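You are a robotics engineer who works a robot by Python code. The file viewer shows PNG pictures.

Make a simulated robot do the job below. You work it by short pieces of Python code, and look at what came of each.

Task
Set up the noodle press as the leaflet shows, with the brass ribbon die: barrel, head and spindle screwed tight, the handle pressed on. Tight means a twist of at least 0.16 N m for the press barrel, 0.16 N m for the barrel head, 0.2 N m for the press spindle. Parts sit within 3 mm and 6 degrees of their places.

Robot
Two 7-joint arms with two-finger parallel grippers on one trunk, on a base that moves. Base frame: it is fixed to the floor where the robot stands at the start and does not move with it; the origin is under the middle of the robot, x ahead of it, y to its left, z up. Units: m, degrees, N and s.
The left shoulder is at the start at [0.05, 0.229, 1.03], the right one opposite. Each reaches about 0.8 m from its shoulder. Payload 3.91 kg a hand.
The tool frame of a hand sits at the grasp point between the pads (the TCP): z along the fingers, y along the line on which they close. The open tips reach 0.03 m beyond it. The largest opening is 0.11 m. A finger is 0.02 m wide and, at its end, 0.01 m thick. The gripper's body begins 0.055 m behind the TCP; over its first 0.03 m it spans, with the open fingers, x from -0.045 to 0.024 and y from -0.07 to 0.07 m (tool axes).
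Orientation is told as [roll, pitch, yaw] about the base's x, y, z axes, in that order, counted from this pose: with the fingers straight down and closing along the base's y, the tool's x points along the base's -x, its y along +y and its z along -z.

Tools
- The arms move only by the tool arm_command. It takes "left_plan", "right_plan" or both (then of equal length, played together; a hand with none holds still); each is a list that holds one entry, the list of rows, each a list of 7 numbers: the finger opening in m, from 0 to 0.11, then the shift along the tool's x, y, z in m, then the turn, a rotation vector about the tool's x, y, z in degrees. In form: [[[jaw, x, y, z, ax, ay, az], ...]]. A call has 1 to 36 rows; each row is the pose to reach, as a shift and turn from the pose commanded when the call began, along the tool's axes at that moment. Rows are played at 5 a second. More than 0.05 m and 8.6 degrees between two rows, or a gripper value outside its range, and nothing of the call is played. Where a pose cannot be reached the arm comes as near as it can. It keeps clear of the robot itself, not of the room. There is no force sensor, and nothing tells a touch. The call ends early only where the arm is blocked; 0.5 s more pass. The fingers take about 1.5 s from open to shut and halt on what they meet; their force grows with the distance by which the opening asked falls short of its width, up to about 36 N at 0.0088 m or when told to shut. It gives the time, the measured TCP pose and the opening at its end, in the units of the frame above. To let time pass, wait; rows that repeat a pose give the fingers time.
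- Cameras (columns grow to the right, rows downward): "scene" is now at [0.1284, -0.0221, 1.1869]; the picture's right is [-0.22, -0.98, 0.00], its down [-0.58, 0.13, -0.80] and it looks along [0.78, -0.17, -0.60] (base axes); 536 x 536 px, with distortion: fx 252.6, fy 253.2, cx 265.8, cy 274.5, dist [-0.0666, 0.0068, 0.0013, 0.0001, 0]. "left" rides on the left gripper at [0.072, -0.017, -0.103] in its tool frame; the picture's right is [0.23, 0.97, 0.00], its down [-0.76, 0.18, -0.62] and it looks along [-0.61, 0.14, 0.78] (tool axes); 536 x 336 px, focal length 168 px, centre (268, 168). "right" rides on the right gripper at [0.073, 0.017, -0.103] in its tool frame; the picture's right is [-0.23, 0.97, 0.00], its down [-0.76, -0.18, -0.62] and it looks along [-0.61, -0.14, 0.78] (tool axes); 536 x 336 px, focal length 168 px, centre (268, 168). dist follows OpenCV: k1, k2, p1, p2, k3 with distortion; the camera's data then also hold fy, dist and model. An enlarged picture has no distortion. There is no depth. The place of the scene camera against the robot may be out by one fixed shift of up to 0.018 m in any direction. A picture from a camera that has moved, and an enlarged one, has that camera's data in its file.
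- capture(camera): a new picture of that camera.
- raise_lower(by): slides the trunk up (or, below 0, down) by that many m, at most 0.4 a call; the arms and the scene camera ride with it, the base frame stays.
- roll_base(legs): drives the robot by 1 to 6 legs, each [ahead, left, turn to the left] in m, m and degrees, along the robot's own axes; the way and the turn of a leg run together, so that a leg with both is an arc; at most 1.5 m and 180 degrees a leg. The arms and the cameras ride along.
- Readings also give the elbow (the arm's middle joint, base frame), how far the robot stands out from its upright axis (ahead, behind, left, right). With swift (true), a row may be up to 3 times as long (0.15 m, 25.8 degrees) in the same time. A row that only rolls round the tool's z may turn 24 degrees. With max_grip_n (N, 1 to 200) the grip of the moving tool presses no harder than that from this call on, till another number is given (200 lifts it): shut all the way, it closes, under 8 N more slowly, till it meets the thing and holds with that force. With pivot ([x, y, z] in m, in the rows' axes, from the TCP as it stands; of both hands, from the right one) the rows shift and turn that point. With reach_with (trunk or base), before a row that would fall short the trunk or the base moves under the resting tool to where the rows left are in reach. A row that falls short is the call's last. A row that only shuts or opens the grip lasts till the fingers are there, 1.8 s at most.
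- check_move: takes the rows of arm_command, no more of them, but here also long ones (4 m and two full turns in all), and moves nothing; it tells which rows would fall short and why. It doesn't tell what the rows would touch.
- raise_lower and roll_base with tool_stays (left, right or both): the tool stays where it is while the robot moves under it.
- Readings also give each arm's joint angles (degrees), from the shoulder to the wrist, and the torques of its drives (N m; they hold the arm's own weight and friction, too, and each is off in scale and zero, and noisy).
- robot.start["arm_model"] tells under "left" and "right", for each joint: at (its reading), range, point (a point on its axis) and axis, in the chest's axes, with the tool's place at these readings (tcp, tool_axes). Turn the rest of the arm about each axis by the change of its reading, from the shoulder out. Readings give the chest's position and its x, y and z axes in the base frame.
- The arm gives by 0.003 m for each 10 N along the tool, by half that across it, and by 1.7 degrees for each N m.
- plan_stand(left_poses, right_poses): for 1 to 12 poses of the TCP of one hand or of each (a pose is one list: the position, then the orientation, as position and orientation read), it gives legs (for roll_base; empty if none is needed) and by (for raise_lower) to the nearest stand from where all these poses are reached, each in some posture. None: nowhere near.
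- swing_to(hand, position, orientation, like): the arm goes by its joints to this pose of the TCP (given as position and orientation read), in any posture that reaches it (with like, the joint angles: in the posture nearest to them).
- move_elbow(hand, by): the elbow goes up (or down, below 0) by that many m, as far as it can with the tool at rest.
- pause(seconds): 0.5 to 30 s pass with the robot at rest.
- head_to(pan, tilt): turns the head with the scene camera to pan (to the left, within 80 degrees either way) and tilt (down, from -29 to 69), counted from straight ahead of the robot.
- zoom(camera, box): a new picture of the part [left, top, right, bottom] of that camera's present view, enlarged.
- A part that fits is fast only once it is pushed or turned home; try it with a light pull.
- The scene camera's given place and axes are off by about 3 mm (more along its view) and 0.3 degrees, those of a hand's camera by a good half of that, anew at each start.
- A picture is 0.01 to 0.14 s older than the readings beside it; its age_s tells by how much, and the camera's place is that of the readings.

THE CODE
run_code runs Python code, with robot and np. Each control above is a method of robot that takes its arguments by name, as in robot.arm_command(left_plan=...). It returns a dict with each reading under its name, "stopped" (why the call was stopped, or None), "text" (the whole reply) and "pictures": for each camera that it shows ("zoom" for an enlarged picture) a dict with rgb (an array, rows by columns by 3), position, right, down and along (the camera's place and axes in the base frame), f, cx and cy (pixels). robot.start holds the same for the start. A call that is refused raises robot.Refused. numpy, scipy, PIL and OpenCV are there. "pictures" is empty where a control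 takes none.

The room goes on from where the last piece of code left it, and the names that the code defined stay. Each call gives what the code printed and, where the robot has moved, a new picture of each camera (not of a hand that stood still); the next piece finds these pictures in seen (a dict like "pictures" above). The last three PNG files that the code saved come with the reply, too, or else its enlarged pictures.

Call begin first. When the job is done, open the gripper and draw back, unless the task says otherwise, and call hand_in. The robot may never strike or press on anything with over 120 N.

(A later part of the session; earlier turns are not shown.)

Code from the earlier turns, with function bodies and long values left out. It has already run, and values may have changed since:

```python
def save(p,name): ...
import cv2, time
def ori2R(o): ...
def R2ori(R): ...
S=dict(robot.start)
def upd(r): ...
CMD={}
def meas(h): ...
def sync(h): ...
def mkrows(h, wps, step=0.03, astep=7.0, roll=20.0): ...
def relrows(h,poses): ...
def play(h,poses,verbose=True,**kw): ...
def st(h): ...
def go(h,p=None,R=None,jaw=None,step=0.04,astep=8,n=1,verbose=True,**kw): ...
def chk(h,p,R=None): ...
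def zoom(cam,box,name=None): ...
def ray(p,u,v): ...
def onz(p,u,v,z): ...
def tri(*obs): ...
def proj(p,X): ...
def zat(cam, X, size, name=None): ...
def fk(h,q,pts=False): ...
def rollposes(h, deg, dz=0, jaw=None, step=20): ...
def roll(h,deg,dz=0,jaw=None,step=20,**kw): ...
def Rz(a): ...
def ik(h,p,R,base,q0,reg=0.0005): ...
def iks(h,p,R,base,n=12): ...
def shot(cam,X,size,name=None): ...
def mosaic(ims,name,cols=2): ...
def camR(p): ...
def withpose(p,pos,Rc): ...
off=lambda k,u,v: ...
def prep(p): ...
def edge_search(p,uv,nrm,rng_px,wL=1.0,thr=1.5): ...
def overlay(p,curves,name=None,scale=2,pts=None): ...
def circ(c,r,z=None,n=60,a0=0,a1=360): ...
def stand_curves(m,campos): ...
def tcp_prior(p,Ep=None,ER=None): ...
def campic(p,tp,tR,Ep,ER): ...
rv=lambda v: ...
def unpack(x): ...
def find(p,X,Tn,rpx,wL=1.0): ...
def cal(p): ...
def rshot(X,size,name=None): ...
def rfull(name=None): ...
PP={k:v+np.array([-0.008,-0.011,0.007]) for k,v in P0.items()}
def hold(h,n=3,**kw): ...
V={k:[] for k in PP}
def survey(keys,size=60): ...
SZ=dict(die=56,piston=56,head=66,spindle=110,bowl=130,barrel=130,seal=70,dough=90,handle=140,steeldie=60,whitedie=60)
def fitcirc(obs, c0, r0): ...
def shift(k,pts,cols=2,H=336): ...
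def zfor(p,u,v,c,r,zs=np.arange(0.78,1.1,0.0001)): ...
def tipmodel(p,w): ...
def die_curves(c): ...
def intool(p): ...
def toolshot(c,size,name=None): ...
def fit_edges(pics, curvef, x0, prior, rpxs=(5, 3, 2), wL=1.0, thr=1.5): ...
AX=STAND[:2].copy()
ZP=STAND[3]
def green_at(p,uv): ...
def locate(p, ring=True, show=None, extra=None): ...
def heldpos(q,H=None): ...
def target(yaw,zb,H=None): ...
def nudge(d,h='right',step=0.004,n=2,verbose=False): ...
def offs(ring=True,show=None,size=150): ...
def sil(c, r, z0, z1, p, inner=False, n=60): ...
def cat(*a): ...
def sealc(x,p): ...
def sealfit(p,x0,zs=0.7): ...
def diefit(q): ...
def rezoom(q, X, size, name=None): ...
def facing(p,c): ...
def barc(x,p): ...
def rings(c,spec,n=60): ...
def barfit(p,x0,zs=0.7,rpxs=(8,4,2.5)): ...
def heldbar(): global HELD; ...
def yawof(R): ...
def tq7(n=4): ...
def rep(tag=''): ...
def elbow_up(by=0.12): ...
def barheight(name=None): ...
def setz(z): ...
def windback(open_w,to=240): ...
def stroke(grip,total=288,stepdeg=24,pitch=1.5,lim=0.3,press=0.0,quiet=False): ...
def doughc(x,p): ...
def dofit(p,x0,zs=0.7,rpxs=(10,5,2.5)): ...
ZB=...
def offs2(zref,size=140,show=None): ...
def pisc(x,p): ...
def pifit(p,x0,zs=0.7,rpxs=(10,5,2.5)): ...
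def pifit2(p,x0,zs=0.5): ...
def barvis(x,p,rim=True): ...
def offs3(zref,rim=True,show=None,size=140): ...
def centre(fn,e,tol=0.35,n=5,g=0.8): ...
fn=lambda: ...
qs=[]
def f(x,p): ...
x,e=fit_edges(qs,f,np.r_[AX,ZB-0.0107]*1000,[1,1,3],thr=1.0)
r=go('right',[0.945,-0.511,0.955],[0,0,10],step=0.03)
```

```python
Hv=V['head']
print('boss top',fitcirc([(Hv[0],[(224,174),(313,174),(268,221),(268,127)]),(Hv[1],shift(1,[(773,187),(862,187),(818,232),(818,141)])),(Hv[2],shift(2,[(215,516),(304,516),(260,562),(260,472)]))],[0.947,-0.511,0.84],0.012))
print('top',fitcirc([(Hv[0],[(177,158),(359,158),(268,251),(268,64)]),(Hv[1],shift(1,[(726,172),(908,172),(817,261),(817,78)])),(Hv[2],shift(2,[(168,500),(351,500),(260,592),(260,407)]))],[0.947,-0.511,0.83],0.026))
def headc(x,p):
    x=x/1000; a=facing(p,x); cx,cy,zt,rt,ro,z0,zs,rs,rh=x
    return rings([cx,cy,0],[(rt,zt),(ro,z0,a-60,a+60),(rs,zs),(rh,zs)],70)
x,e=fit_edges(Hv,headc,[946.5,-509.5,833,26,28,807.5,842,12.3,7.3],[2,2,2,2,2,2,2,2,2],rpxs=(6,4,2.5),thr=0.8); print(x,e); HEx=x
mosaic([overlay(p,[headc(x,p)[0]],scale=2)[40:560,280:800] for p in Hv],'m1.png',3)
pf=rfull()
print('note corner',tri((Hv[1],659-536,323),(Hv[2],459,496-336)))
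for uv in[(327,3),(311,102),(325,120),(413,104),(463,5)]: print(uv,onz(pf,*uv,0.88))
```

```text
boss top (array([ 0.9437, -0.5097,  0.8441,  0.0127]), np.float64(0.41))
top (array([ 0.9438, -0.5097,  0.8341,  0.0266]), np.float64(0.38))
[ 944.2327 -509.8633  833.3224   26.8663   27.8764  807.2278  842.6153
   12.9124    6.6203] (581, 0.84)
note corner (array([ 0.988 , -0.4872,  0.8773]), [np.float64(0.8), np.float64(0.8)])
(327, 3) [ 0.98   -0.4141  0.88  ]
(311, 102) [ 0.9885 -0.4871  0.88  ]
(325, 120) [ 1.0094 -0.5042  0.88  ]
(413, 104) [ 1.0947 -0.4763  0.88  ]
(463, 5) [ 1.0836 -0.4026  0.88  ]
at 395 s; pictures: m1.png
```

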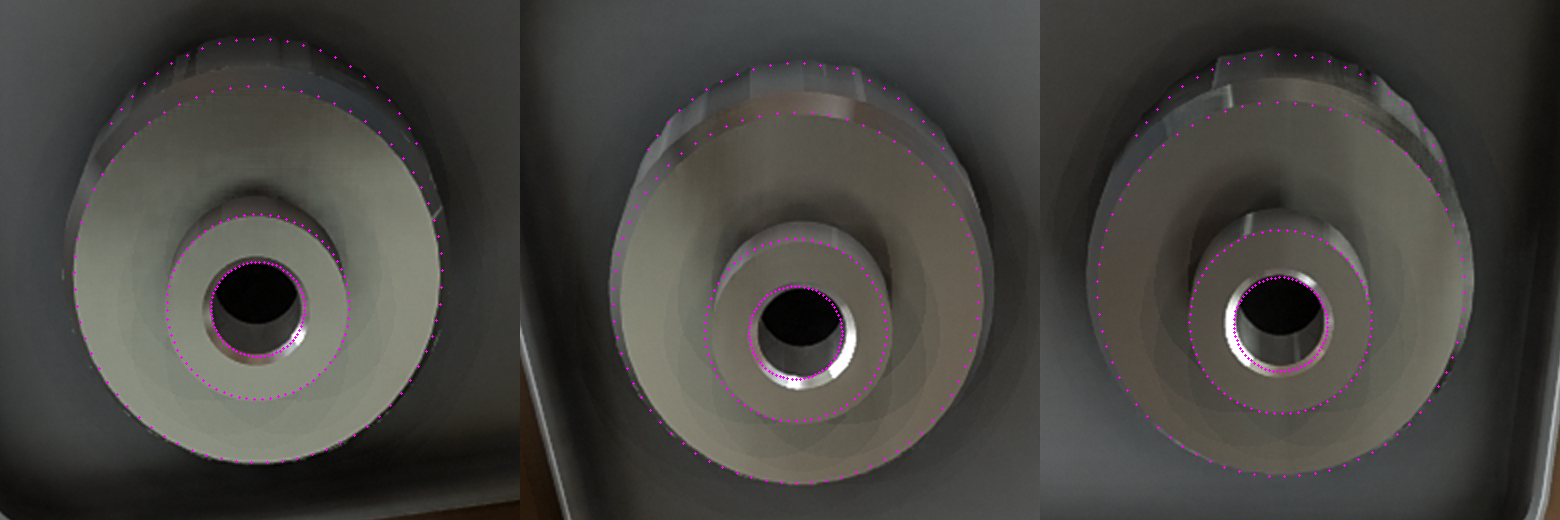

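```python
HE=np.array([0.9440,-0.5098,0.8073])
def hefit(p,x0,zs=0.7,rpxs=(10,5,2.5),show=None):
    def f(x,p):
        a=facing(p,x/1000); return rings(x/1000,[(0.0268,0.0261,a-60,a+60),(0.0268,0.0261,a+130,a+230),(0.01285,0.0355)],80)
    x,e=fit_edges([p],f,x0,[3,3,zs],rpxs=rpxs,thr=0.8)
    if show: overlay(p,[f(x,p)[0]],show)
    return x,e
go('right',jaw=0.07,verbose=False); roll('right',80,verbose=False)
go('right',[HE[0],HE[1],0.895],step=0.015); hold('right',2)
p=rshot(HE+[0,0,0.025],100); x,e=hefit(p,HE*1000); print(x,e,p['tp'])
if np.linalg.norm(x[:2]-HE[:2]*1000)<3 and e[0]>80:
    d=x-p['tp']*1000; nudge([d[0],d[1],d[2]+39],step=0.008)
    p=rshot(HE+[0,0,0.025],110); x,e=hefit(p,HE*1000,show='m1.png'); print(x,e,p['tp'],'rel',x-p['tp']*1000)
```

```text
right t 399.1 pos [ 0.9448 -0.5095  0.8949] ori [0.3, 0.0, 10.0] w 0.0697 err mm [ 0.8  0.3 -0.1] rot [0.3 0.1 0. ] q [68.9, 88.6, -99.7, 57.7, 107.4, -64.1, -4.7]
right t 399.6 pos [ 0.9446 -0.5094  0.8951] ori [0.3, 0.0, 10.1] w 0.0697 err mm [0.6 0.4 0.1] rot [0.3 0.1 0.1] q [68.9, 88.6, -99.6, 57.8, 107.3, -64.1, -4.7]
[ 942.8844 -509.5482  807.3765] (128, 0.14) [ 0.944  -0.51    0.8959]
[ 943.0188 -509.3739  805.8762] (119, 0.24) [ 0.9439 -0.5093  0.8444] rel [ -0.922   -0.1236 -38.4753]
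at 402 s; pictures: scene, right, m1.png
```

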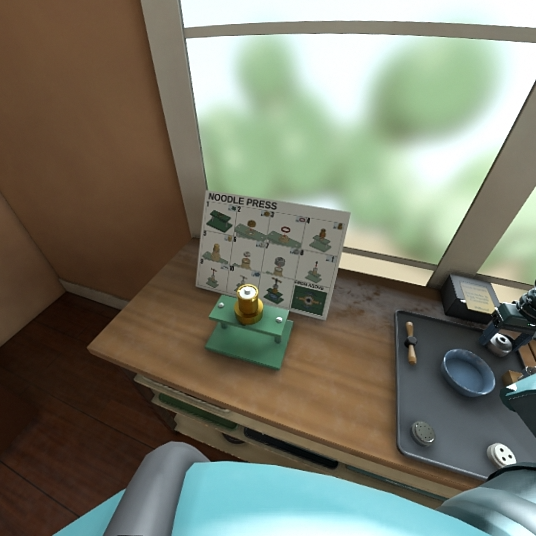

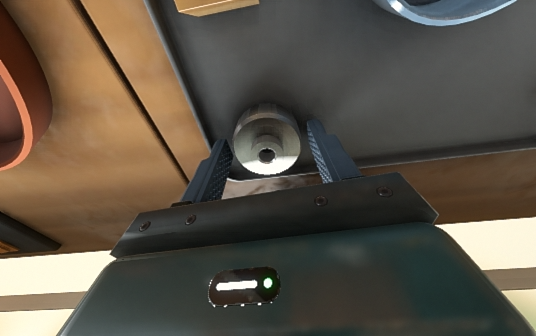

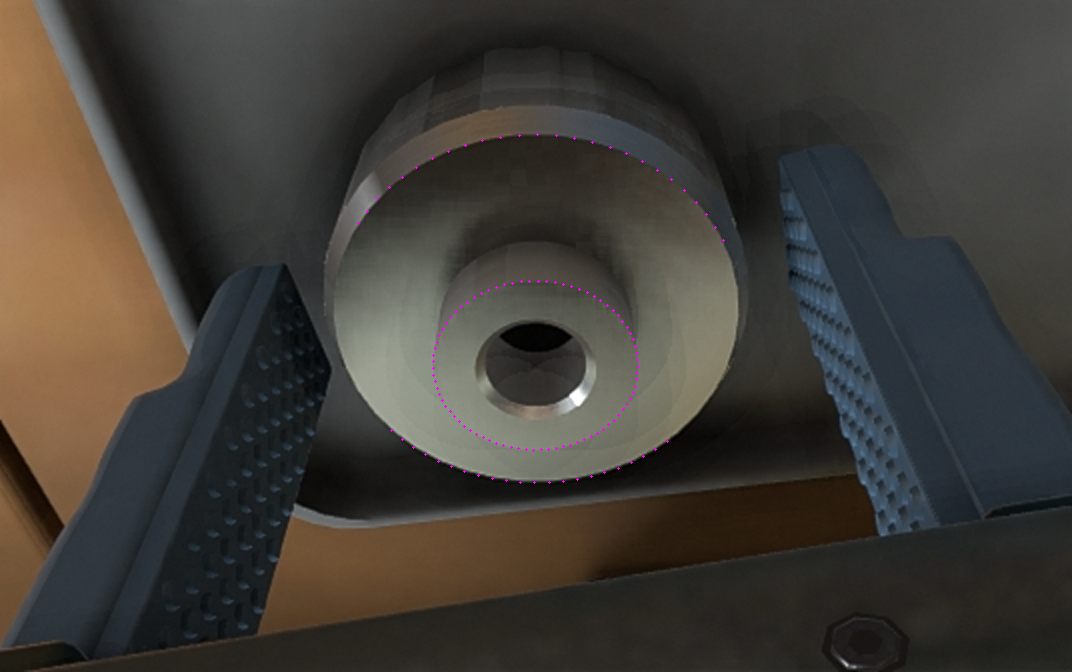

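```python
nudge([-0.7,-0.2,0])
p0=toolshot([0,0,-0.015],110); x0,e=hefit(intool(p0),[0,0,-38.5],1); print(x0,e)
go('right',jaw=0.0,n=2,max_grip_n=25); hold('right',3)
p1=toolshot([0,0,-0.015],110)
nudge([0,0,20],step=0.007); go('right',[0.94,-0.505,0.98],step=0.025); hold('right',2)
p2=toolshot([0,0,-0.015],110)
for p in(p1,p2):
    x,e=hefit(intool(p),x0*[1,0,1],1,show='m1.png'); print(x,e)
HELD=x/1000
```

```text
[ -0.9268   0.0807 -38.6531] (120, 0.28)
right t 404.1 pos [ 0.9428 -0.5097  0.8439] ori [0.3, 0.0, 10.1] w 0.0571 err mm [ 0.6 -0.2 -1.6] rot [0.3 0.1 0.1] q [61.3, 82.8, -102.4, 51.3, 115.9, -56.8, -8.9]
right t 404.8 pos [ 0.9428 -0.5097  0.8439] ori [0.3, 0.0, 10.1] w 0.0571 err mm [ 0.6 -0.2 -1.6] rot [0.3 0.1 0.1] q [61.3, 82.8, -102.4, 51.3, 115.9, -56.8, -8.8]
right t 407.8 pos [ 0.9405 -0.5058  0.9805] ori [0.3, 0.0, 10.0] w 0.0571 err mm [ 0.5 -0.8  0.5] rot [0.3 0.1 0. ] q [73.2, 95.2, -86.4, 66.0, 97.0, -78.7, 0.3]
right t 408.2 pos [ 0.9406 -0.5056  0.9803] ori [0.3, 0.0, 10.0] w 0.0571 err mm [ 0.6 -0.6  0.3] rot [0.3 0.1 0. ] q [73.2, 95.2, -86.4, 66.0, 97.0, -78.6, 0.3]
[ -0.4727   0.3657 -38.7079] (114, 0.28)
[ -0.4587   0.3813 -38.7081] (126, 0.22)
at 408 s; pictures: scene, right, m1.png
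```

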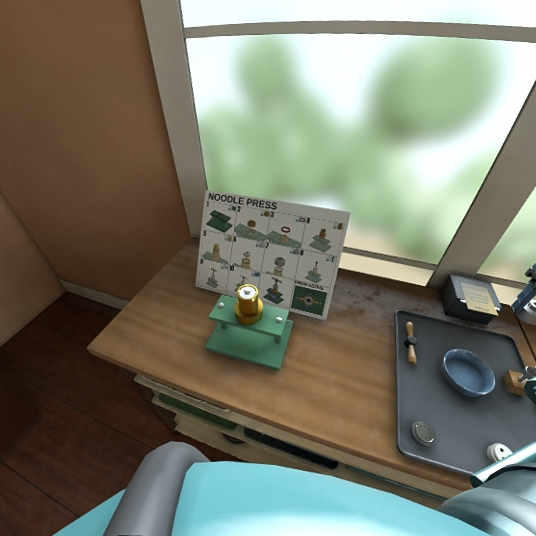

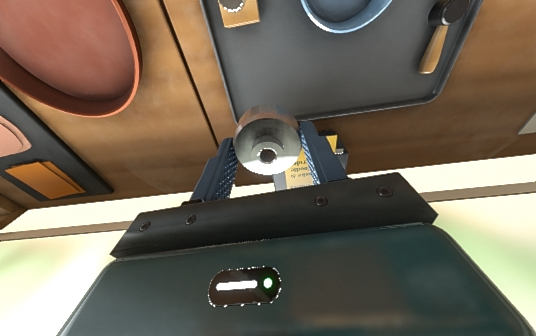

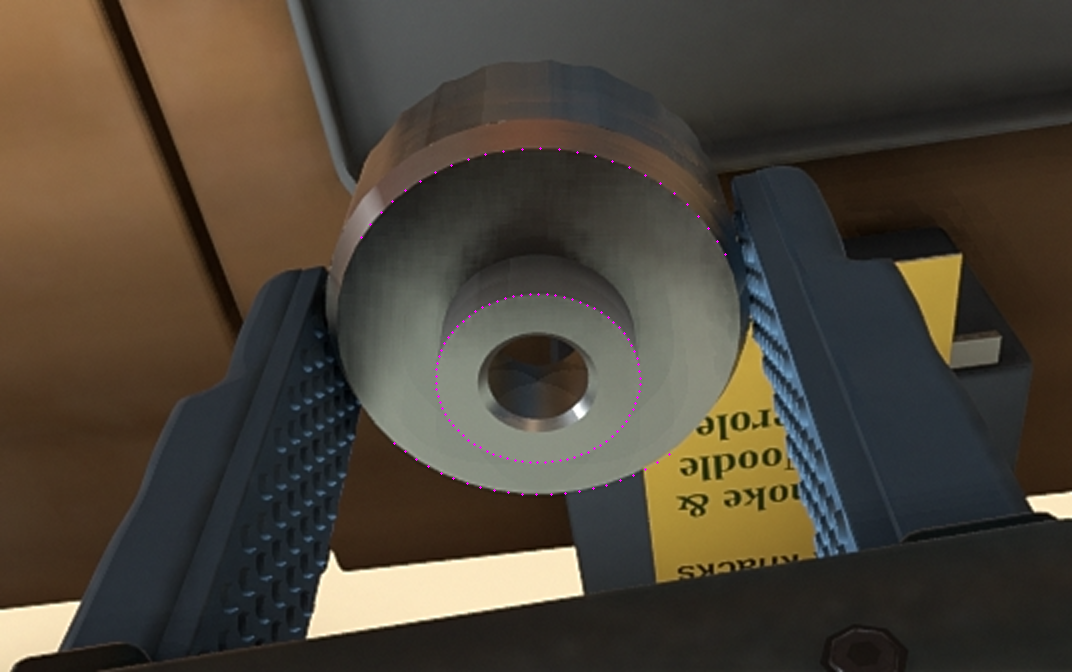

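```python
go('right',[0.78,-0.25,1.06],[0,0,40],step=0.035,verbose=False)
go('right',target(100,1.02),[0,0,100],step=0.035)
roll('right',140,verbose=False)
go('right',target(240,0.99),step=0.008); hold('right',2); print(S['right_elbow'])
x,e=hefit(intool(toolshot([0,0,-0.015],110)),HELD*1000,1); print(x,e); HELD=x/1000
fn=lambda show=None:offs3(ZB,rim=False,show=show)
e=fn(); nudge([-e[0],-e[1],-(e[2]-4)]); e=fn(); e=centre(fn,e); e=fn('m1.png')
s=shot('scene',np.r_[AX,ZB]+[0.002,0.009,-0.005],55,'z1.png')
```

```text
right t 413.1 pos [0.7148 0.106  1.0578] ori [0.0, 0.1, 100.0] w 0.0571 err mm [ 0.1  3.3 -0.9] rot [-0.1 -0.  -0. ] q [83.5, 23.4, -75.8, 83.8, 82.6, -100.9, -0.8]
right t 416.1 pos [0.7146 0.103  1.0293] ori [0.2, 0.1, -120.3] w 0.0571 err mm [0.8 1.1 0.6] rot [-0.  -0.2 -0.3] q [84.3, 24.7, -81.2, 85.0, 84.1, -95.9, -139.9]
right t 416.6 pos [0.7145 0.103  1.0292] ori [0.2, 0.1, -120.3] w 0.0571 err mm [0.7 1.1 0.5] rot [-0.  -0.2 -0.3] q [84.3, 24.7, -81.2, 85.0, 84.1, -95.9, -139.9]
[0.7443, -0.1962, 1.1862]
[ -0.5377   0.3704 -38.5026] (125, 0.16)
  locate: corr [-0.58 -0.69 -0.59 -0.02  0.   -0.01] n 52 med 0.14 tcp [0.7133 0.1018 1.0289] [   0.09    0.09 -120.3 ]
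barrel [-0.96 -0.12  1.02] (79, 0.13) held - barrel [ 0.51  0.06 17.81] cmd z 1.0287 tq [15.4, -0.02, 7.11, 1.13, -0.01, 0.13, 0.09]
  locate: corr [-0.66 -0.45 -0.54 -0.03 -0.01 -0.02] n 54 med 0.21 tcp [0.7127 0.1023 1.0149] [   0.15    0.04 -120.33]
barrel [-0.94  0.    0.98] (65, 0.12) held - barrel [-0.06  0.42  3.82] cmd z 1.0149 tq [15.06, -0.22, 6.9, 1.25, 0.02, 0.12, 0.09]
  locate: corr [-0.68 -0.43 -0.55 -0.03 -0.01 -0.02] n 54 med 0.21 tcp [0.7127 0.1024 1.015 ] [   0.15    0.04 -120.33]
barrel [-0.94  0.01  0.98] (65, 0.13) held - barrel [-0.09  0.44  3.91] cmd z 1.0149 tq [15.36, -0.06, 7.24, 1.44, -0.02, 0.13, 0.04]
  locate: corr [-0.64  0.31  0.13  0.02  0.02 -0.02] n 53 med 0.21 tcp [0.7136 0.1009 1.0155] [   0.12    0.11 -120.28]
barrel [ 0.27 -0.01  1.04] (65, 0.12) held - barrel [-0.34 -0.93  4.42] cmd z 1.0149 tq [14.94, -0.63, 6.97, 1.54, 0.0, 0.15, 0.08]
  locate: corr [-0.7   0.03 -0.61 -0.01 -0.   -0.02] n 53 med 0.21 tcp [0.7133 0.1015 1.0153] [   0.14    0.11 -120.3 ]
barrel [-0.98 -0.07  1.01] (68, 0.11) held - barrel [ 0.58 -0.31  4.12] cmd z 1.0149 tq [15.33, 0.21, 7.08, 1.61, -0.02, 0.13, 0.08]
  locate: corr [-1.26 -0.3  -0.62 -0.02  0.01 -0.02] n 54 med 0.19 tcp [0.7121 0.102  1.0154] [   0.14    0.13 -120.34]
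barrel [-0.94 -0.08  1.  ] (65, 0.13) held - barrel [-0.66  0.25  4.23] cmd z 1.0149 tq [15.15, -0.06, 6.85, 1.35, -0.04, 0.14, 0.08]
  locate: corr [-0.92 -0.09 -0.46 -0.02 -0.   -0.03] n 52 med 0.24 tcp [0.7127 0.1013 1.0152] [   0.14    0.06 -120.35]
barrel [-0.95  0.04  0.98] (64, 0.13) held - barrel [-0.02 -0.66  4.04] cmd z 1.0149 tq [15.04, -0.5, 6.95, 1.47, -0.01, 0.15, 0.13]
  locate: corr [-0.91 -0.11 -0.38 -0.02  0.   -0.02] n 52 med 0.21 tcp [0.7128 0.1013 1.0152] [   0.14    0.06 -120.35]
barrel [-0.95  0.02  0.99] (64, 0.12) held - barrel [-0.01 -0.65  4.11] cmd z 1.0149 tq [15.04, -0.5, 6.95, 1.47, -0.01, 0.15, 0.13]
at 423 s; pictures: scene, right, m1.png, z1.png
```

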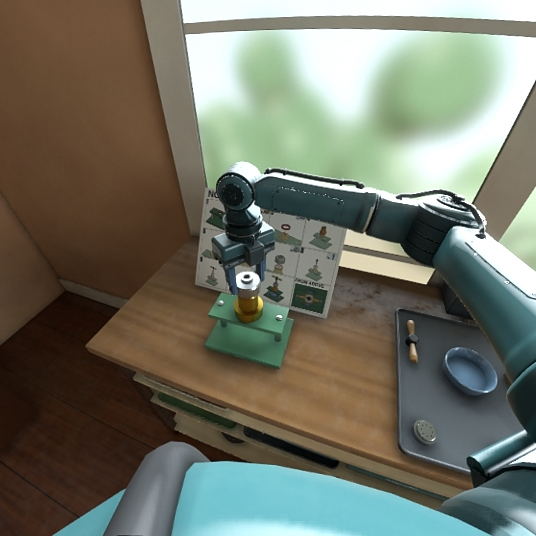

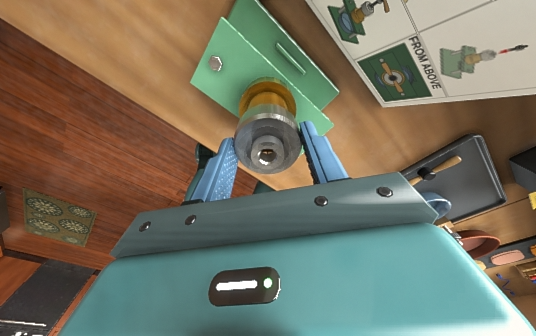

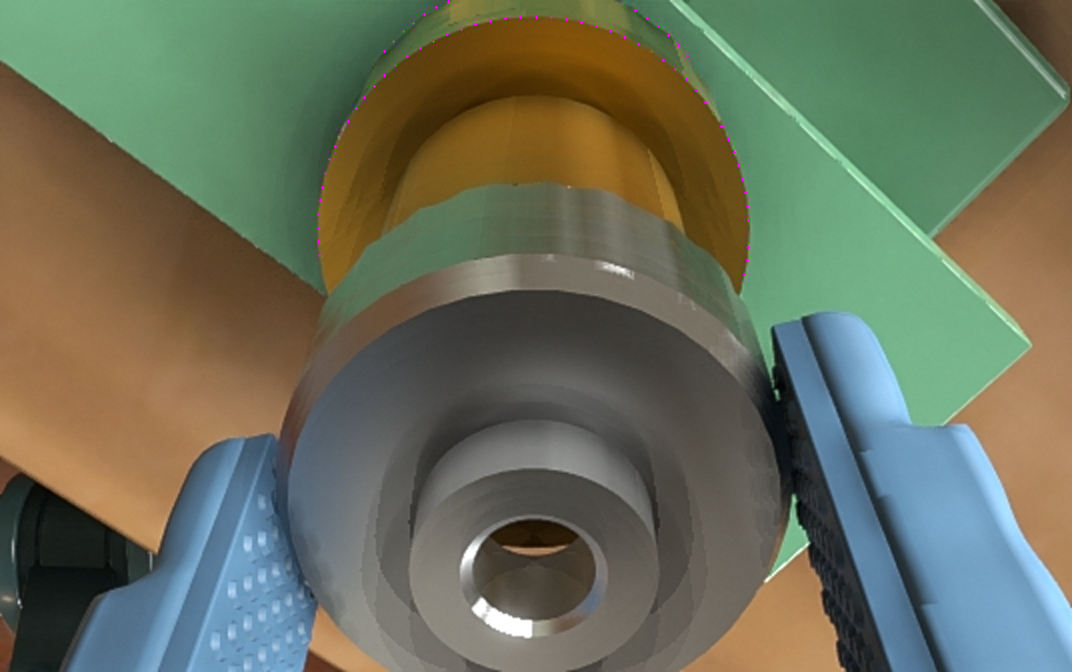

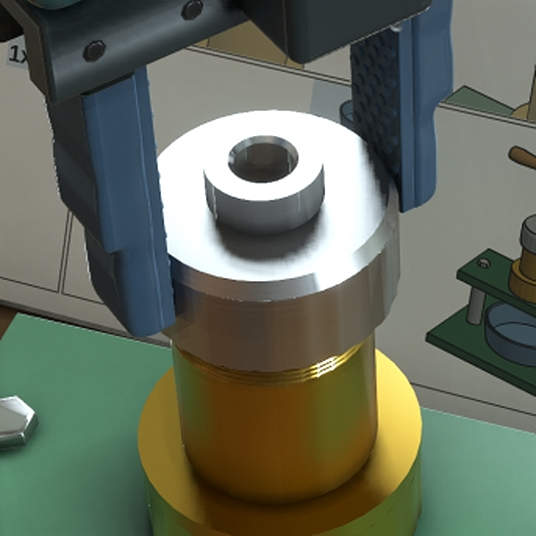

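```python
for i in range(10):
    z0=e[2]
    nudge([-e[0]*.4,-e[1]*.4,-1.6]); e=fn()
    if z0-e[2]<0.5 and S['right_joint torques'][0]<14.0: print('contact'); break
x,e2=hefit(intool(toolshot([0,0,-0.015],110)),HELD*1000,1); print(x,e2)
s=shot('scene',np.r_[AX,ZB]+[0.002,0.009,-0.005],55,'z1.png')
```

```text
locate: corr [-0.71  0.04 -0.55 -0.01 -0.   -0.02] n 53 med 0.21 tcp [0.7128 0.1013 1.0133] [   0.13    0.07 -120.31]
barrel [-0.97 -0.04  1.  ] (65, 0.1) held - barrel [ 0.08 -0.55  2.19] cmd z 1.0133 tq [15.27, -0.3, 7.21, 1.76, 0.01, 0.17, 0.12]
  locate: corr [-1.13 -0.69  0.11 -0.    0.03 -0.  ] n 52 med 0.26 tcp [0.7142 0.1015 1.0128] [   0.12    0.05 -120.31]
barrel [0.23 0.04 1.06] (55, 0.15) held - barrel [ 0.27 -0.44  1.66] cmd z 1.0117 tq [15.08, -0.1, 6.98, 1.29, -0.03, 0.14, 0.08]
  locate: corr [-1.12  0.45 -0.44 -0.    0.01 -0.01] n 53 med 0.18 tcp [0.7131 0.1024 1.0099] [   0.14    0.1  -120.34]
barrel [-1.   -0.1   1.01] (65, 0.11) held - barrel [ 0.4   0.65 -1.25] cmd z 1.0101 tq [15.42, 0.58, 7.02, 1.51, -0.01, 0.13, 0.06]
  locate: corr [-0.03 -0.62  0.18 -0.    0.01 -0.01] n 51 med 0.26 tcp [0.7147 0.102  1.0093] [   0.12    0.09 -120.25]
barrel [0.24 0.05 1.05] (56, 0.15) held - barrel [ 0.78  0.1  -1.86] cmd z 1.0085 tq [14.82, 1.02, 7.16, 1.31, -0.01, 0.01, 0.11]
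  locate: corr [-0.98  0.3   0.17 -0.02  0.   -0.02] n 52 med 0.32 tcp [0.713  0.102  1.0069] [   0.22    0.22 -120.34]
barrel [-0.97 -0.02  0.95] (61, 0.13) held - barrel [ 0.35  0.19 -4.23] cmd z 1.0069 tq [13.94, -0.37, 6.45, 2.05, 0.47, -0.24, 0.07]
  locate: corr [-0.99  0.3   0.16 -0.02  0.   -0.02] n 52 med 0.32 tcp [0.713  0.102  1.0069] [   0.22    0.22 -120.34]
barrel [-0.98 -0.02  0.95] (61, 0.12) held - barrel [ 0.35  0.19 -4.25] cmd z 1.0053 tq [12.44, -0.59, 5.67, 2.05, 0.47, -0.05, 0.1]
contact
[ -0.8646   0.3779 -38.9029] (127, 0.2)
at 429 s; pictures: scene, right, z1.png
```

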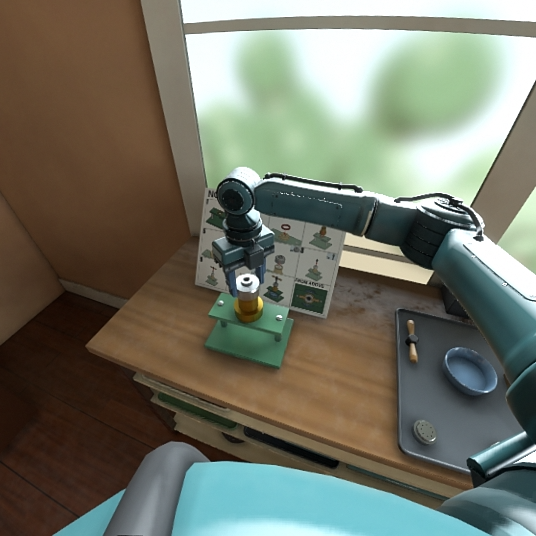

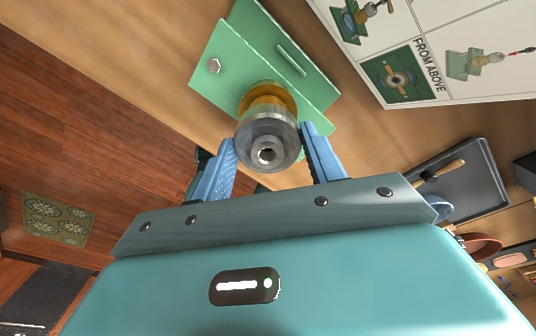

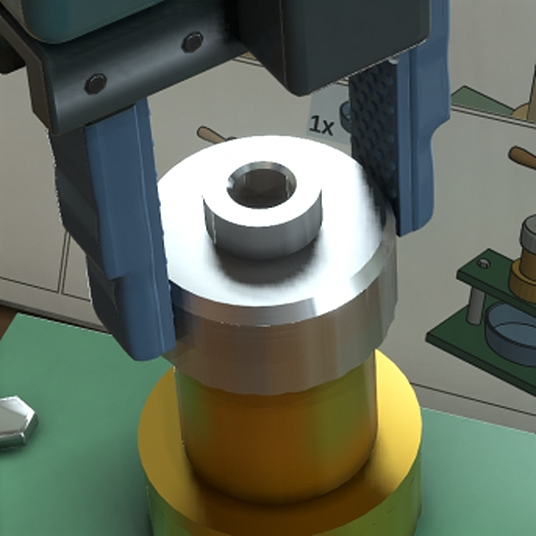

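```python
def turn(total=288,stepdeg=24,pitch=1.5,lim=0.3):
    T=[];E=[]
    for i in range(int(total/stepdeg)):
        roll('right',-stepdeg,dz=-pitch/1000*stepdeg/360,step=12,verbose=False); T.append(S['right_joint torques'][6]); E.append(round((S['right_position'][2]-CMD['right'][0][2])*1000,1))
        if abs(T[-1])>lim: print('torque up after',(i+1)*stepdeg,T,E); rep(); return True
    print('free',T,E); rep(); return False
def headheight(z0,show=None):
    q=locate(rshot(np.r_[AX,ZP+0.01],140),ring=False)
    q2=rezoom(q,np.r_[AX,ZB+0.02],110); x,e=hefit(q2,np.r_[AX*1000,ZB*1000+z0],3,show=show)
    b=x-np.r_[AX,ZB]*1000; t=(q['tp']-np.r_[AX,ZB])*1000
    print('head - rim',b,e,' tcp - rim',t); return b,t
done=turn()
nudge([0,0,1.2]); windback(0.072); b,t=headheight(-5.5,'m1.png'); print(S['right_elbow'])
```

```text
free [0.2, 0.18, 0.14, 0.13, 0.13, 0.15, 0.09, 0.12, 0.18, 0.15, 0.18, 0.19] [np.float64(0.7), np.float64(0.7), np.float64(0.7), np.float64(0.7), np.float64(0.7), np.float64(0.6), np.float64(0.6), np.float64(0.6), np.float64(0.6), np.float64(0.6), np.float64(0.6), np.float64(2.3)]
 yaw -48.0 lag -0.1 err [0.9 0.8 2.3] z 1.0064 tq [11.75, -1.01, 4.72, 3.03, 0.45, -0.19, 0.19] w 0.057
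  locate: corr [-0.39 -0.1   0.22  0.01  0.01 -0.01] n 53 med 0.31 tcp [0.7137 0.1021 1.0058] [   0.07   -0.17 -119.92]
head - rim [ 0.6774  0.4186 -5.2473] (126, 0.2)  tcp - rim [-0.665  -0.0767 33.1802]
[0.7449, -0.1957, 1.1785]
at 445 s; pictures: scene, right, m1.png
```

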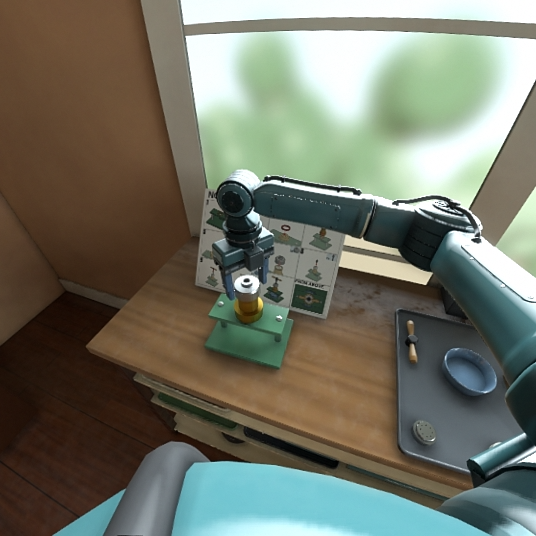

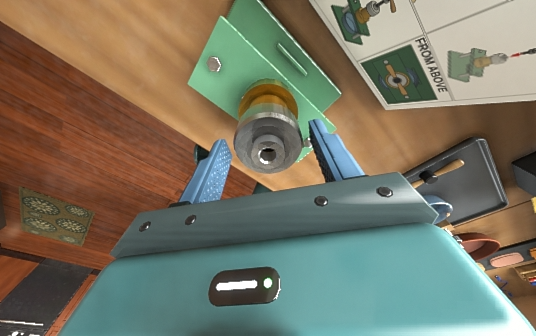

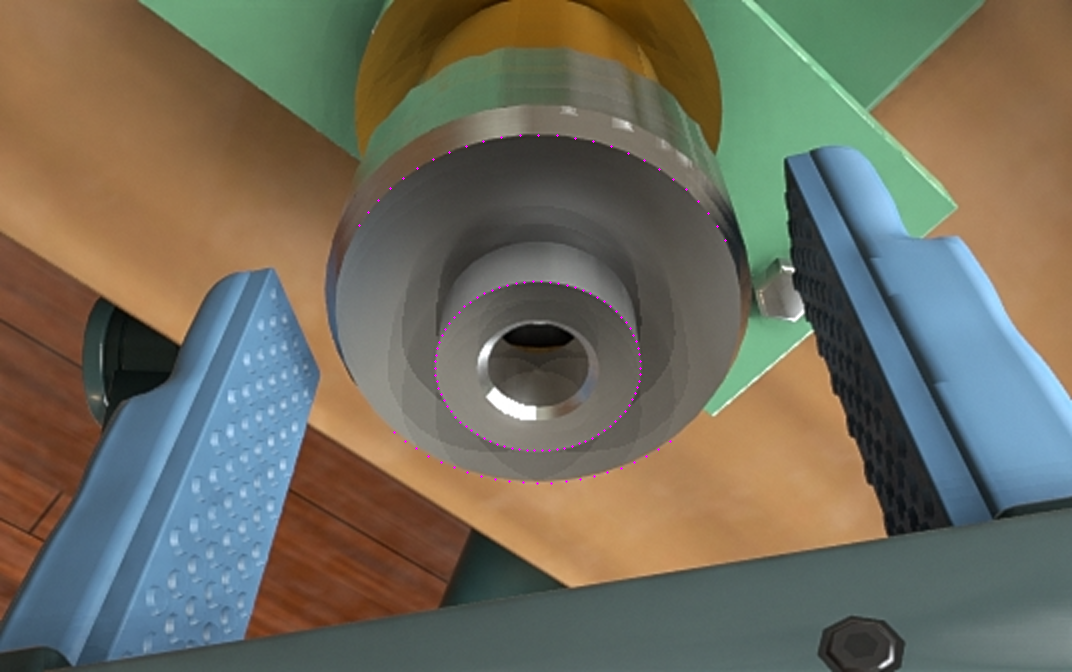

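```python
for k in range(3):
    d=b-t; nudge([d[0]*.7,d[1]*.7,d[2]+38.5])
    go('right',jaw=0.0,n=2,max_grip_n=12,verbose=False); hold('right',2,verbose=False); nudge([0,0,-0.5])
    done=turn(stepdeg=18)
    if done: break
    windback(0.072); b,t=headheight(b[2]-1.2)
s=shot('scene',np.r_[AX,ZB]+[0.002,0.009,-0.005],55,'z1.png')
```

```text
free [0.08, 0.16, 0.12, 0.1, 0.16, 0.18, 0.12, 0.14, 0.11, 0.19, 0.12, 0.13, 0.14, 0.17, 0.16, 0.12] [np.float64(0.0), np.float64(-0.0), np.float64(-0.0), np.float64(0.8), np.float64(0.9), np.float64(0.9), np.float64(0.9), np.float64(0.8), np.float64(-0.2), np.float64(-0.2), np.float64(-0.2), np.float64(-0.3), np.float64(-0.2), np.float64(-0.2), np.float64(0.9), np.float64(0.8)]
 yaw -48.0 lag -0.1 err [-0.4  0.1  0.8] z 1.0045 tq [12.23, 1.27, 5.11, 2.13, -0.14, -0.19, 0.12] w 0.058
  locate: corr [-0.08 -0.67  0.53 -0.01  0.01 -0.01] n 51 med 0.18 tcp [0.7147 0.1017 1.0041] [   0.15   -0.01 -120.11]
head - rim [ 0.7764  0.3594 -6.5769] (128, 0.2)  tcp - rim [ 0.2947 -0.4226 31.4361]
free [0.14, 0.14, 0.11, 0.18, 0.17, 0.16, 0.15, 0.12, 0.18, 0.18, 0.17, 0.13, 0.09, 0.14, 0.2, 0.12] [np.float64(0.4), np.float64(0.2), np.float64(0.3), np.float64(0.2), np.float64(1.1), np.float64(1.1), np.float64(1.1), np.float64(1.0), np.float64(1.1), np.float64(1.0), np.float64(-0.0), np.float64(0.0), np.float64(-0.1), np.float64(-0.0), np.float64(-0.0), np.float64(-0.1)]
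 yaw -48.0 lag -0.2 err [-1.1  0.2 -0.1] z 1.0024 tq [12.54, -0.43, 5.4, 2.37, -0.17, 0.11, 0.12] w 0.0559
  locate: corr [-0.64 -0.36 -0.52 -0.02 -0.   -0.01] n 54 med 0.2 tcp [0.7138 0.1022 1.0022] [   0.2    -0.08 -120.14]
head - rim [-0.6383  0.2508 -7.9179] (127, 0.21)  tcp - rim [-0.6399  0.0136 29.5518]
torque up after 234 [0.16, 0.18, 0.13, 0.12, 0.14, 0.14, 0.12, 0.11, 0.14, 0.12, 0.23, 0.25, 0.33] [np.float64(0.9), np.float64(0.9), np.float64(0.8), np.float64(0.9), np.float64(0.9), np.float64(0.5), np.float64(0.4), np.float64(0.4), np.float64(0.5), np.float64(1.2), np.float64(1.2), np.float64(1.0), np.float64(1.2)]
 yaw 6.0 lag 0.2 err [ 0.7 -0.6  1.2] z 1.0032 tq [13.57, -1.24, 6.26, 2.79, 0.06, 0.71, 0.33] w 0.0563
at 502 s; pictures: scene, right, z1.png
```

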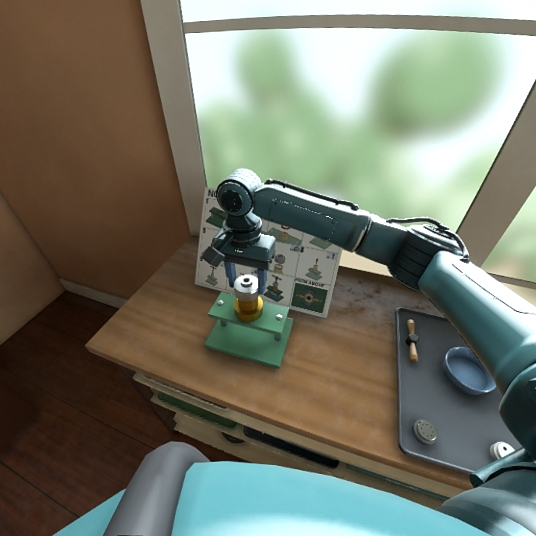

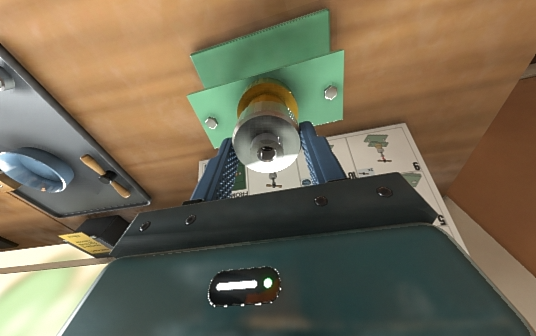

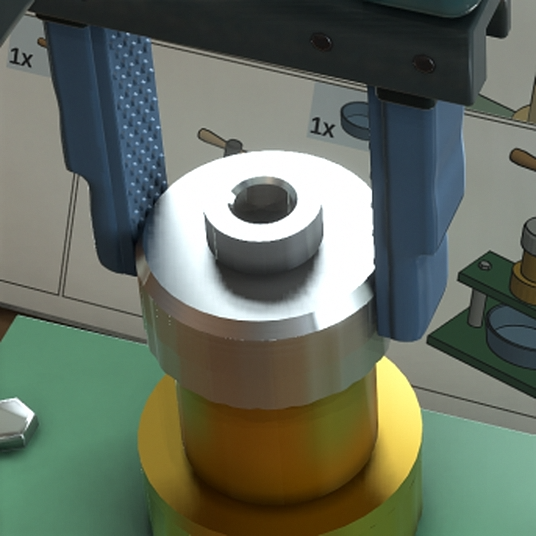

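```python
def tighten(open_w,grip,goal,stepdeg=1.0,nmax=25):
    go('right',jaw=open_w,n=2,verbose=False); hold('right',2,verbose=False); rep('open'); b7=tq7(3)[6]; print('base',b7)
    go('right',jaw=0.0,n=2,max_grip_n=grip,verbose=False); hold('right',2,verbose=False); rep('grip')
    for i in range(nmax):
        roll('right',-stepdeg,step=4,verbose=False); rep()
        if S['right_joint torques'][6]-0.09>goal: print('held',tq7(3)); rep(); return True
    return False
ok=tighten(0.07,25,0.35)
```

```text
open yaw 6.0 lag 0.2 err [1.2 1.2 0.2] z 1.0022 tq [13.79, 0.23, 5.76, 2.2, 0.02, 0.13, 0.09] w 0.0698
base 0.09000000000000001
grip yaw 6.0 lag 0.2 err [0.7 0.4 0.1] z 1.0021 tq [13.93, -1.17, 6.19, 2.56, 0.07, 0.82, 0.11] w 0.0562
 yaw 5.0 lag 0.8 err [0.7 0.4 0.1] z 1.0021 tq [13.61, -1.37, 6.3, 2.59, -0.02, 0.63, 0.42] w 0.0562
 yaw 4.0 lag 1.2 err [0.7 0.4 0.1] z 1.0021 tq [13.52, -1.34, 6.25, 2.37, 0.01, 0.64, 0.76] w 0.0562
held [13.72   -1.0533  6.15    2.06    0.1167  0.7     0.7333]
 yaw 4.0 lag 1.2 err [0.7 0.4 0.1] z 1.0021 tq [13.67, -0.87, 6.29, 2.2, 0.11, 0.72, 0.72] w 0.0562
at 509 s; pictures: scene
```

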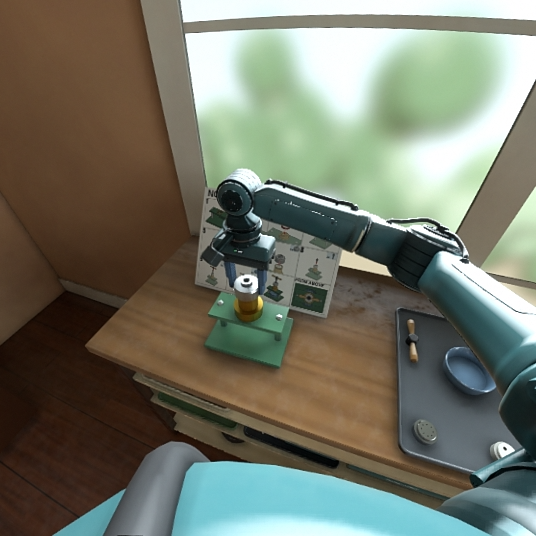

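```python
go('right',jaw=0.072,n=2,verbose=False); go('right',[AX[0],AX[1],1.06],step=0.012); elbow_up(0.1)
qs=[]
for a in(0,90,90,60):
    if a: roll('right',a,verbose=False); hold('right',2,verbose=False)
    q=locate(rshot(np.r_[AX,ZP+0.01],130),ring=False); qs.append(rezoom(q,np.r_[AX,ZB+0.015],80))
def f(x,p):
    a=facing(p,x/1000); return rings(x/1000,[(0.0268,0.0261,a-60,a+60),(0.0268,0.0261,a+130,a+230),(0.01285,0.0355)],80)
x,e=fit_edges(qs,f,np.r_[AX,ZB-0.0088]*1000,[1,1,3],thr=0.8); print('head - rim',x-np.r_[AX,ZB]*1000,e); HEADP=x/1000
for q in qs: print(hefit(q,x,0.05)[0]-x)
mosaic([overlay(q,[f(x,q)[0]],scale=1) for q in qs],'m1.png')
```

```text
right t 511.1 pos [0.7163 0.1025 1.0602] ori [-0.2, 0.0, 3.9] w 0.0716 err mm [1.9 0.3 0.2] rot [-0.2 -0.  -0.1] q [84.0, 23.5, -73.8, 83.9, 82.8, -103.1, 95.2]
elbow [0.7367, -0.1958, 1.2884] [106.3, 23.4, -106.8, 84.0, 106.0, -81.9, 93.6] None
right t 512.9 pos [0.7161 0.103  1.0596] ori [-0.1, 0.1, 3.9] w 0.0716 err mm [ 1.7  0.8 -0.4] rot [-0.1  0.1 -0.1] q [106.2, 23.4, -106.7, 84.0, 106.0, -81.9, 93.6]
  locate: corr [ 0.3   0.16 -0.24 -0.    0.    0.03] n 71 med 0.11 tcp [0.7168 0.1025 1.0594] [-0.1   0.03  3.9 ]
  locate: corr [-0.35  0.29 -0.26  0.01  0.01  0.01] n 55 med 0.16 tcp [0.7153 0.1019 1.0587] [ 0.13  0.03 93.88]
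  locate: corr [ 0.39  0.8  -0.28  0.02 -0.01  0.01] n 70 med 0.12 tcp [0.7157 0.1016 1.0588] [   0.12   -0.05 -176.01]
  locate: corr [-0.55 -0.16 -0.86 -0.01  0.   -0.02] n 59 med 0.16 tcp [0.7139 0.1015 1.0585] [   0.17   -0.13 -115.87]
head - rim [-0.3527  0.0581 -9.7414] (446, 0.52)
[0.0957 0.2987 0.0239]
[-0.0231 -0.1076  0.0196]
[ 0.7644 -0.2411  0.0231]
[-0.1314  0.0387  0.0192]
at 518 s; pictures: scene, right, m1.png
```

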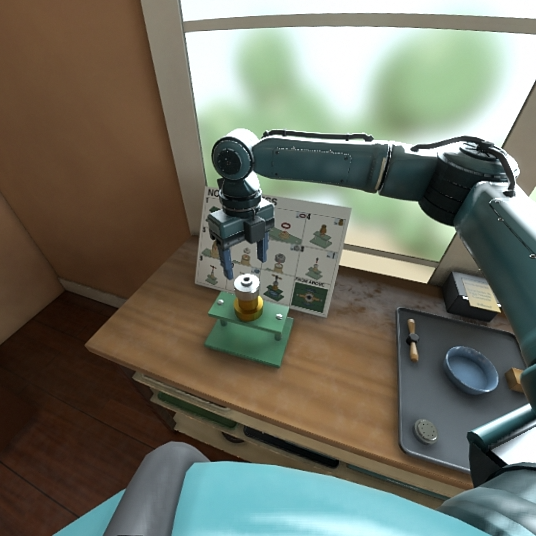

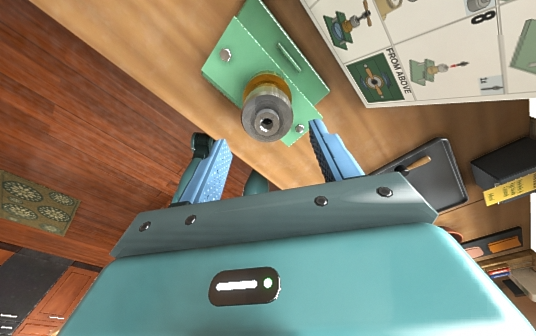

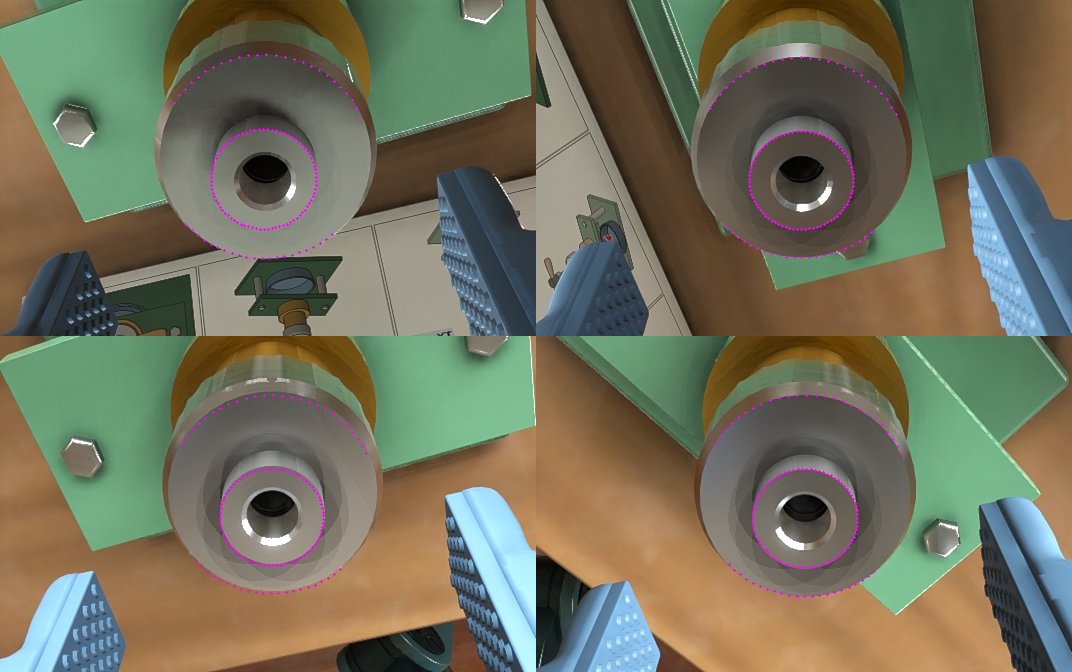

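```python
go('right',CMD['right'][0]+[0,0,0.01],jaw=0.09,verbose=False); roll('right',-140,verbose=False)
go('right',[0.76,-0.15,1.07],[0,0,60],step=0.035,verbose=False)
go('right',[0.82,-0.45,1.0],[0,0,20],step=0.035,verbose=False)
PP['spindle']=np.array([0.832,-0.527,0.878]); V['spindle']=[]; SZ['spindle']=80
r=go('right',[0.832,-0.527,0.96],[0,0,10],step=0.03); hold('right',2); survey(['spindle'],SZ)
for a in(90,70,-240):
    roll('right',a,verbose=False); hold('right',2); survey(['spindle'],SZ)
mosaic(V['spindle'],'m1.png')
```

```text
right t 526.5 pos [ 0.8325 -0.5299  0.9599] ori [0.1, 0.0, 9.9] w 0.0899 err mm [ 0.5 -2.9 -0.1] rot [ 0.1  0.  -0.1] q [110.6, 119.4, -109.7, 92.7, 80.0, -88.9, 5.6]
right t 526.9 pos [ 0.8325 -0.5297  0.96  ] ori [0.0, -0.1, 9.9] w 0.0899 err mm [ 0.5 -2.7  0. ] rot [ 0.  -0.1 -0.1] q [110.6, 119.4, -109.7, 92.9, 79.9, -88.9, 5.6]
right t 528.8 pos [ 0.8329 -0.5273  0.9596] ori [0.0, -0.1, 100.0] w 0.0899 err mm [ 0.9 -0.3 -0.4] rot [0.1 0.  0. ] q [107.8, 118.7, -109.2, 92.9, 81.5, -87.0, -83.9]
right t 530.5 pos [ 0.831  -0.5277  0.9602] ori [0.0, -0.1, 169.8] w 0.0899 err mm [-1.  -0.7  0.2] rot [ 0.   0.1 -0.2] q [102.1, 118.0, -106.0, 93.2, 84.1, -85.2, -153.3]
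right t 534.3 pos [ 0.832  -0.527   0.9582] ori [0.0, -0.2, -70.2] w 0.0899 err mm [ 0.   0.  -1.8] rot [-0.2 -0.1 -0.2] q [116.0, 120.4, -111.6, 93.3, 77.1, -91.9, 85.5]
at 534 s; pictures: scene, right, m1.png
```

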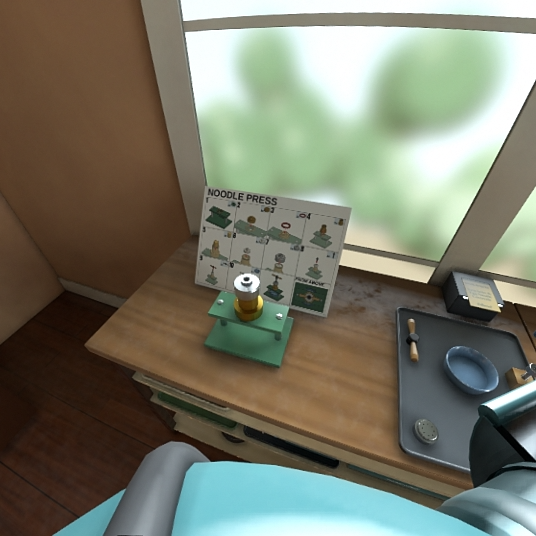

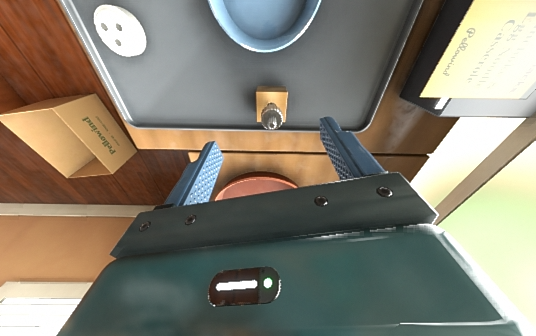

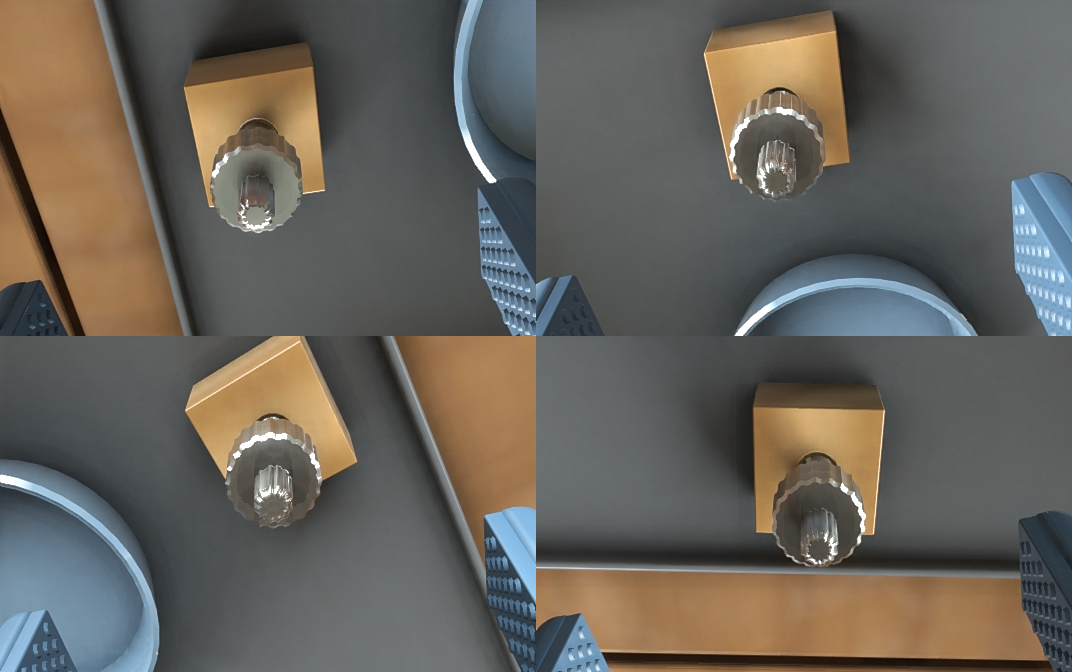

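```python
Sp=V['spindle']
print('tip',tri((Sp[0],256,216),(Sp[1],776-536,183),(Sp[2],273,508-336),(Sp[3],820-536,550-336)))
print('collar top',fitcirc([(Sp[0],[(211,189),(303,189),(256,233),(256,145)]),(Sp[1],shift(1,[(731,154),(824,155),(777,201),(777,109)])),(Sp[2],shift(2,[(226,482),(322,481),(273,528),(273,435)])),(Sp[3],shift(3,[(773,523),(866,524),(820,567),(820,480)]))],[0.835,-0.532,0.88],0.012))
print('collar bottom',[zfor(p,u,v,[0.835,-0.5325],0.012) for p,(u,v) in zip(Sp,[(257,127),(241,93),(273,418-336),(819-536,460-336)])])
cs={'a':[(185,87),(849-536,162),(356,461-336),None]}
for name,obs in {'near-right':[(0,185,87),(1,836-536,30),(3,757-536,532-336)],'near-left':[(0,312,66),(1,849-536,162),(3,754-536,406-336)],'far-left':[(0,325,190),(1,730-536,178),(3,884-536,409-336)],'far-right':[(0,210,207),(1,705-536,53),(3,875-536,534-336)]}.items():
    print(name,tri(*[(Sp[k],u,v) for k,u,v in obs]))
mosaic([cv2.resize(p['rgb'][60:260,160:360],None,fx=3,fy=3,interpolation=cv2.INTER_CUBIC) for p in Sp],'m1.png')
```

```text
tip (array([ 0.8372, -0.5309,  0.8921]), [np.float64(0.3), np.float64(0.8), np.float64(0.8), np.float64(0.3)])
collar top (array([ 0.8372, -0.5311,  0.8758,  0.0126]), np.float64(0.49))
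collar bottom [[0.7935, 0.8648], [0.7877, 0.8636], [0.8551], [0.7849, 0.8541]]
near-right (array([ 0.8199, -0.5525,  0.8353]), [np.float64(0.5), np.float64(0.3), np.float64(0.4)])
near-left (array([ 0.8161, -0.513 ,  0.8353]), [np.float64(0.2), np.float64(0.5), np.float64(0.4)])
far-left (array([ 0.8555, -0.5093,  0.8348]), [np.float64(0.3), np.float64(0.8), np.float64(0.8)])
far-right (array([ 0.8592, -0.5485,  0.8356]), [np.float64(0.3), np.float64(0.1), np.float64(0.2)])
at 534 s; pictures: m1.png
```

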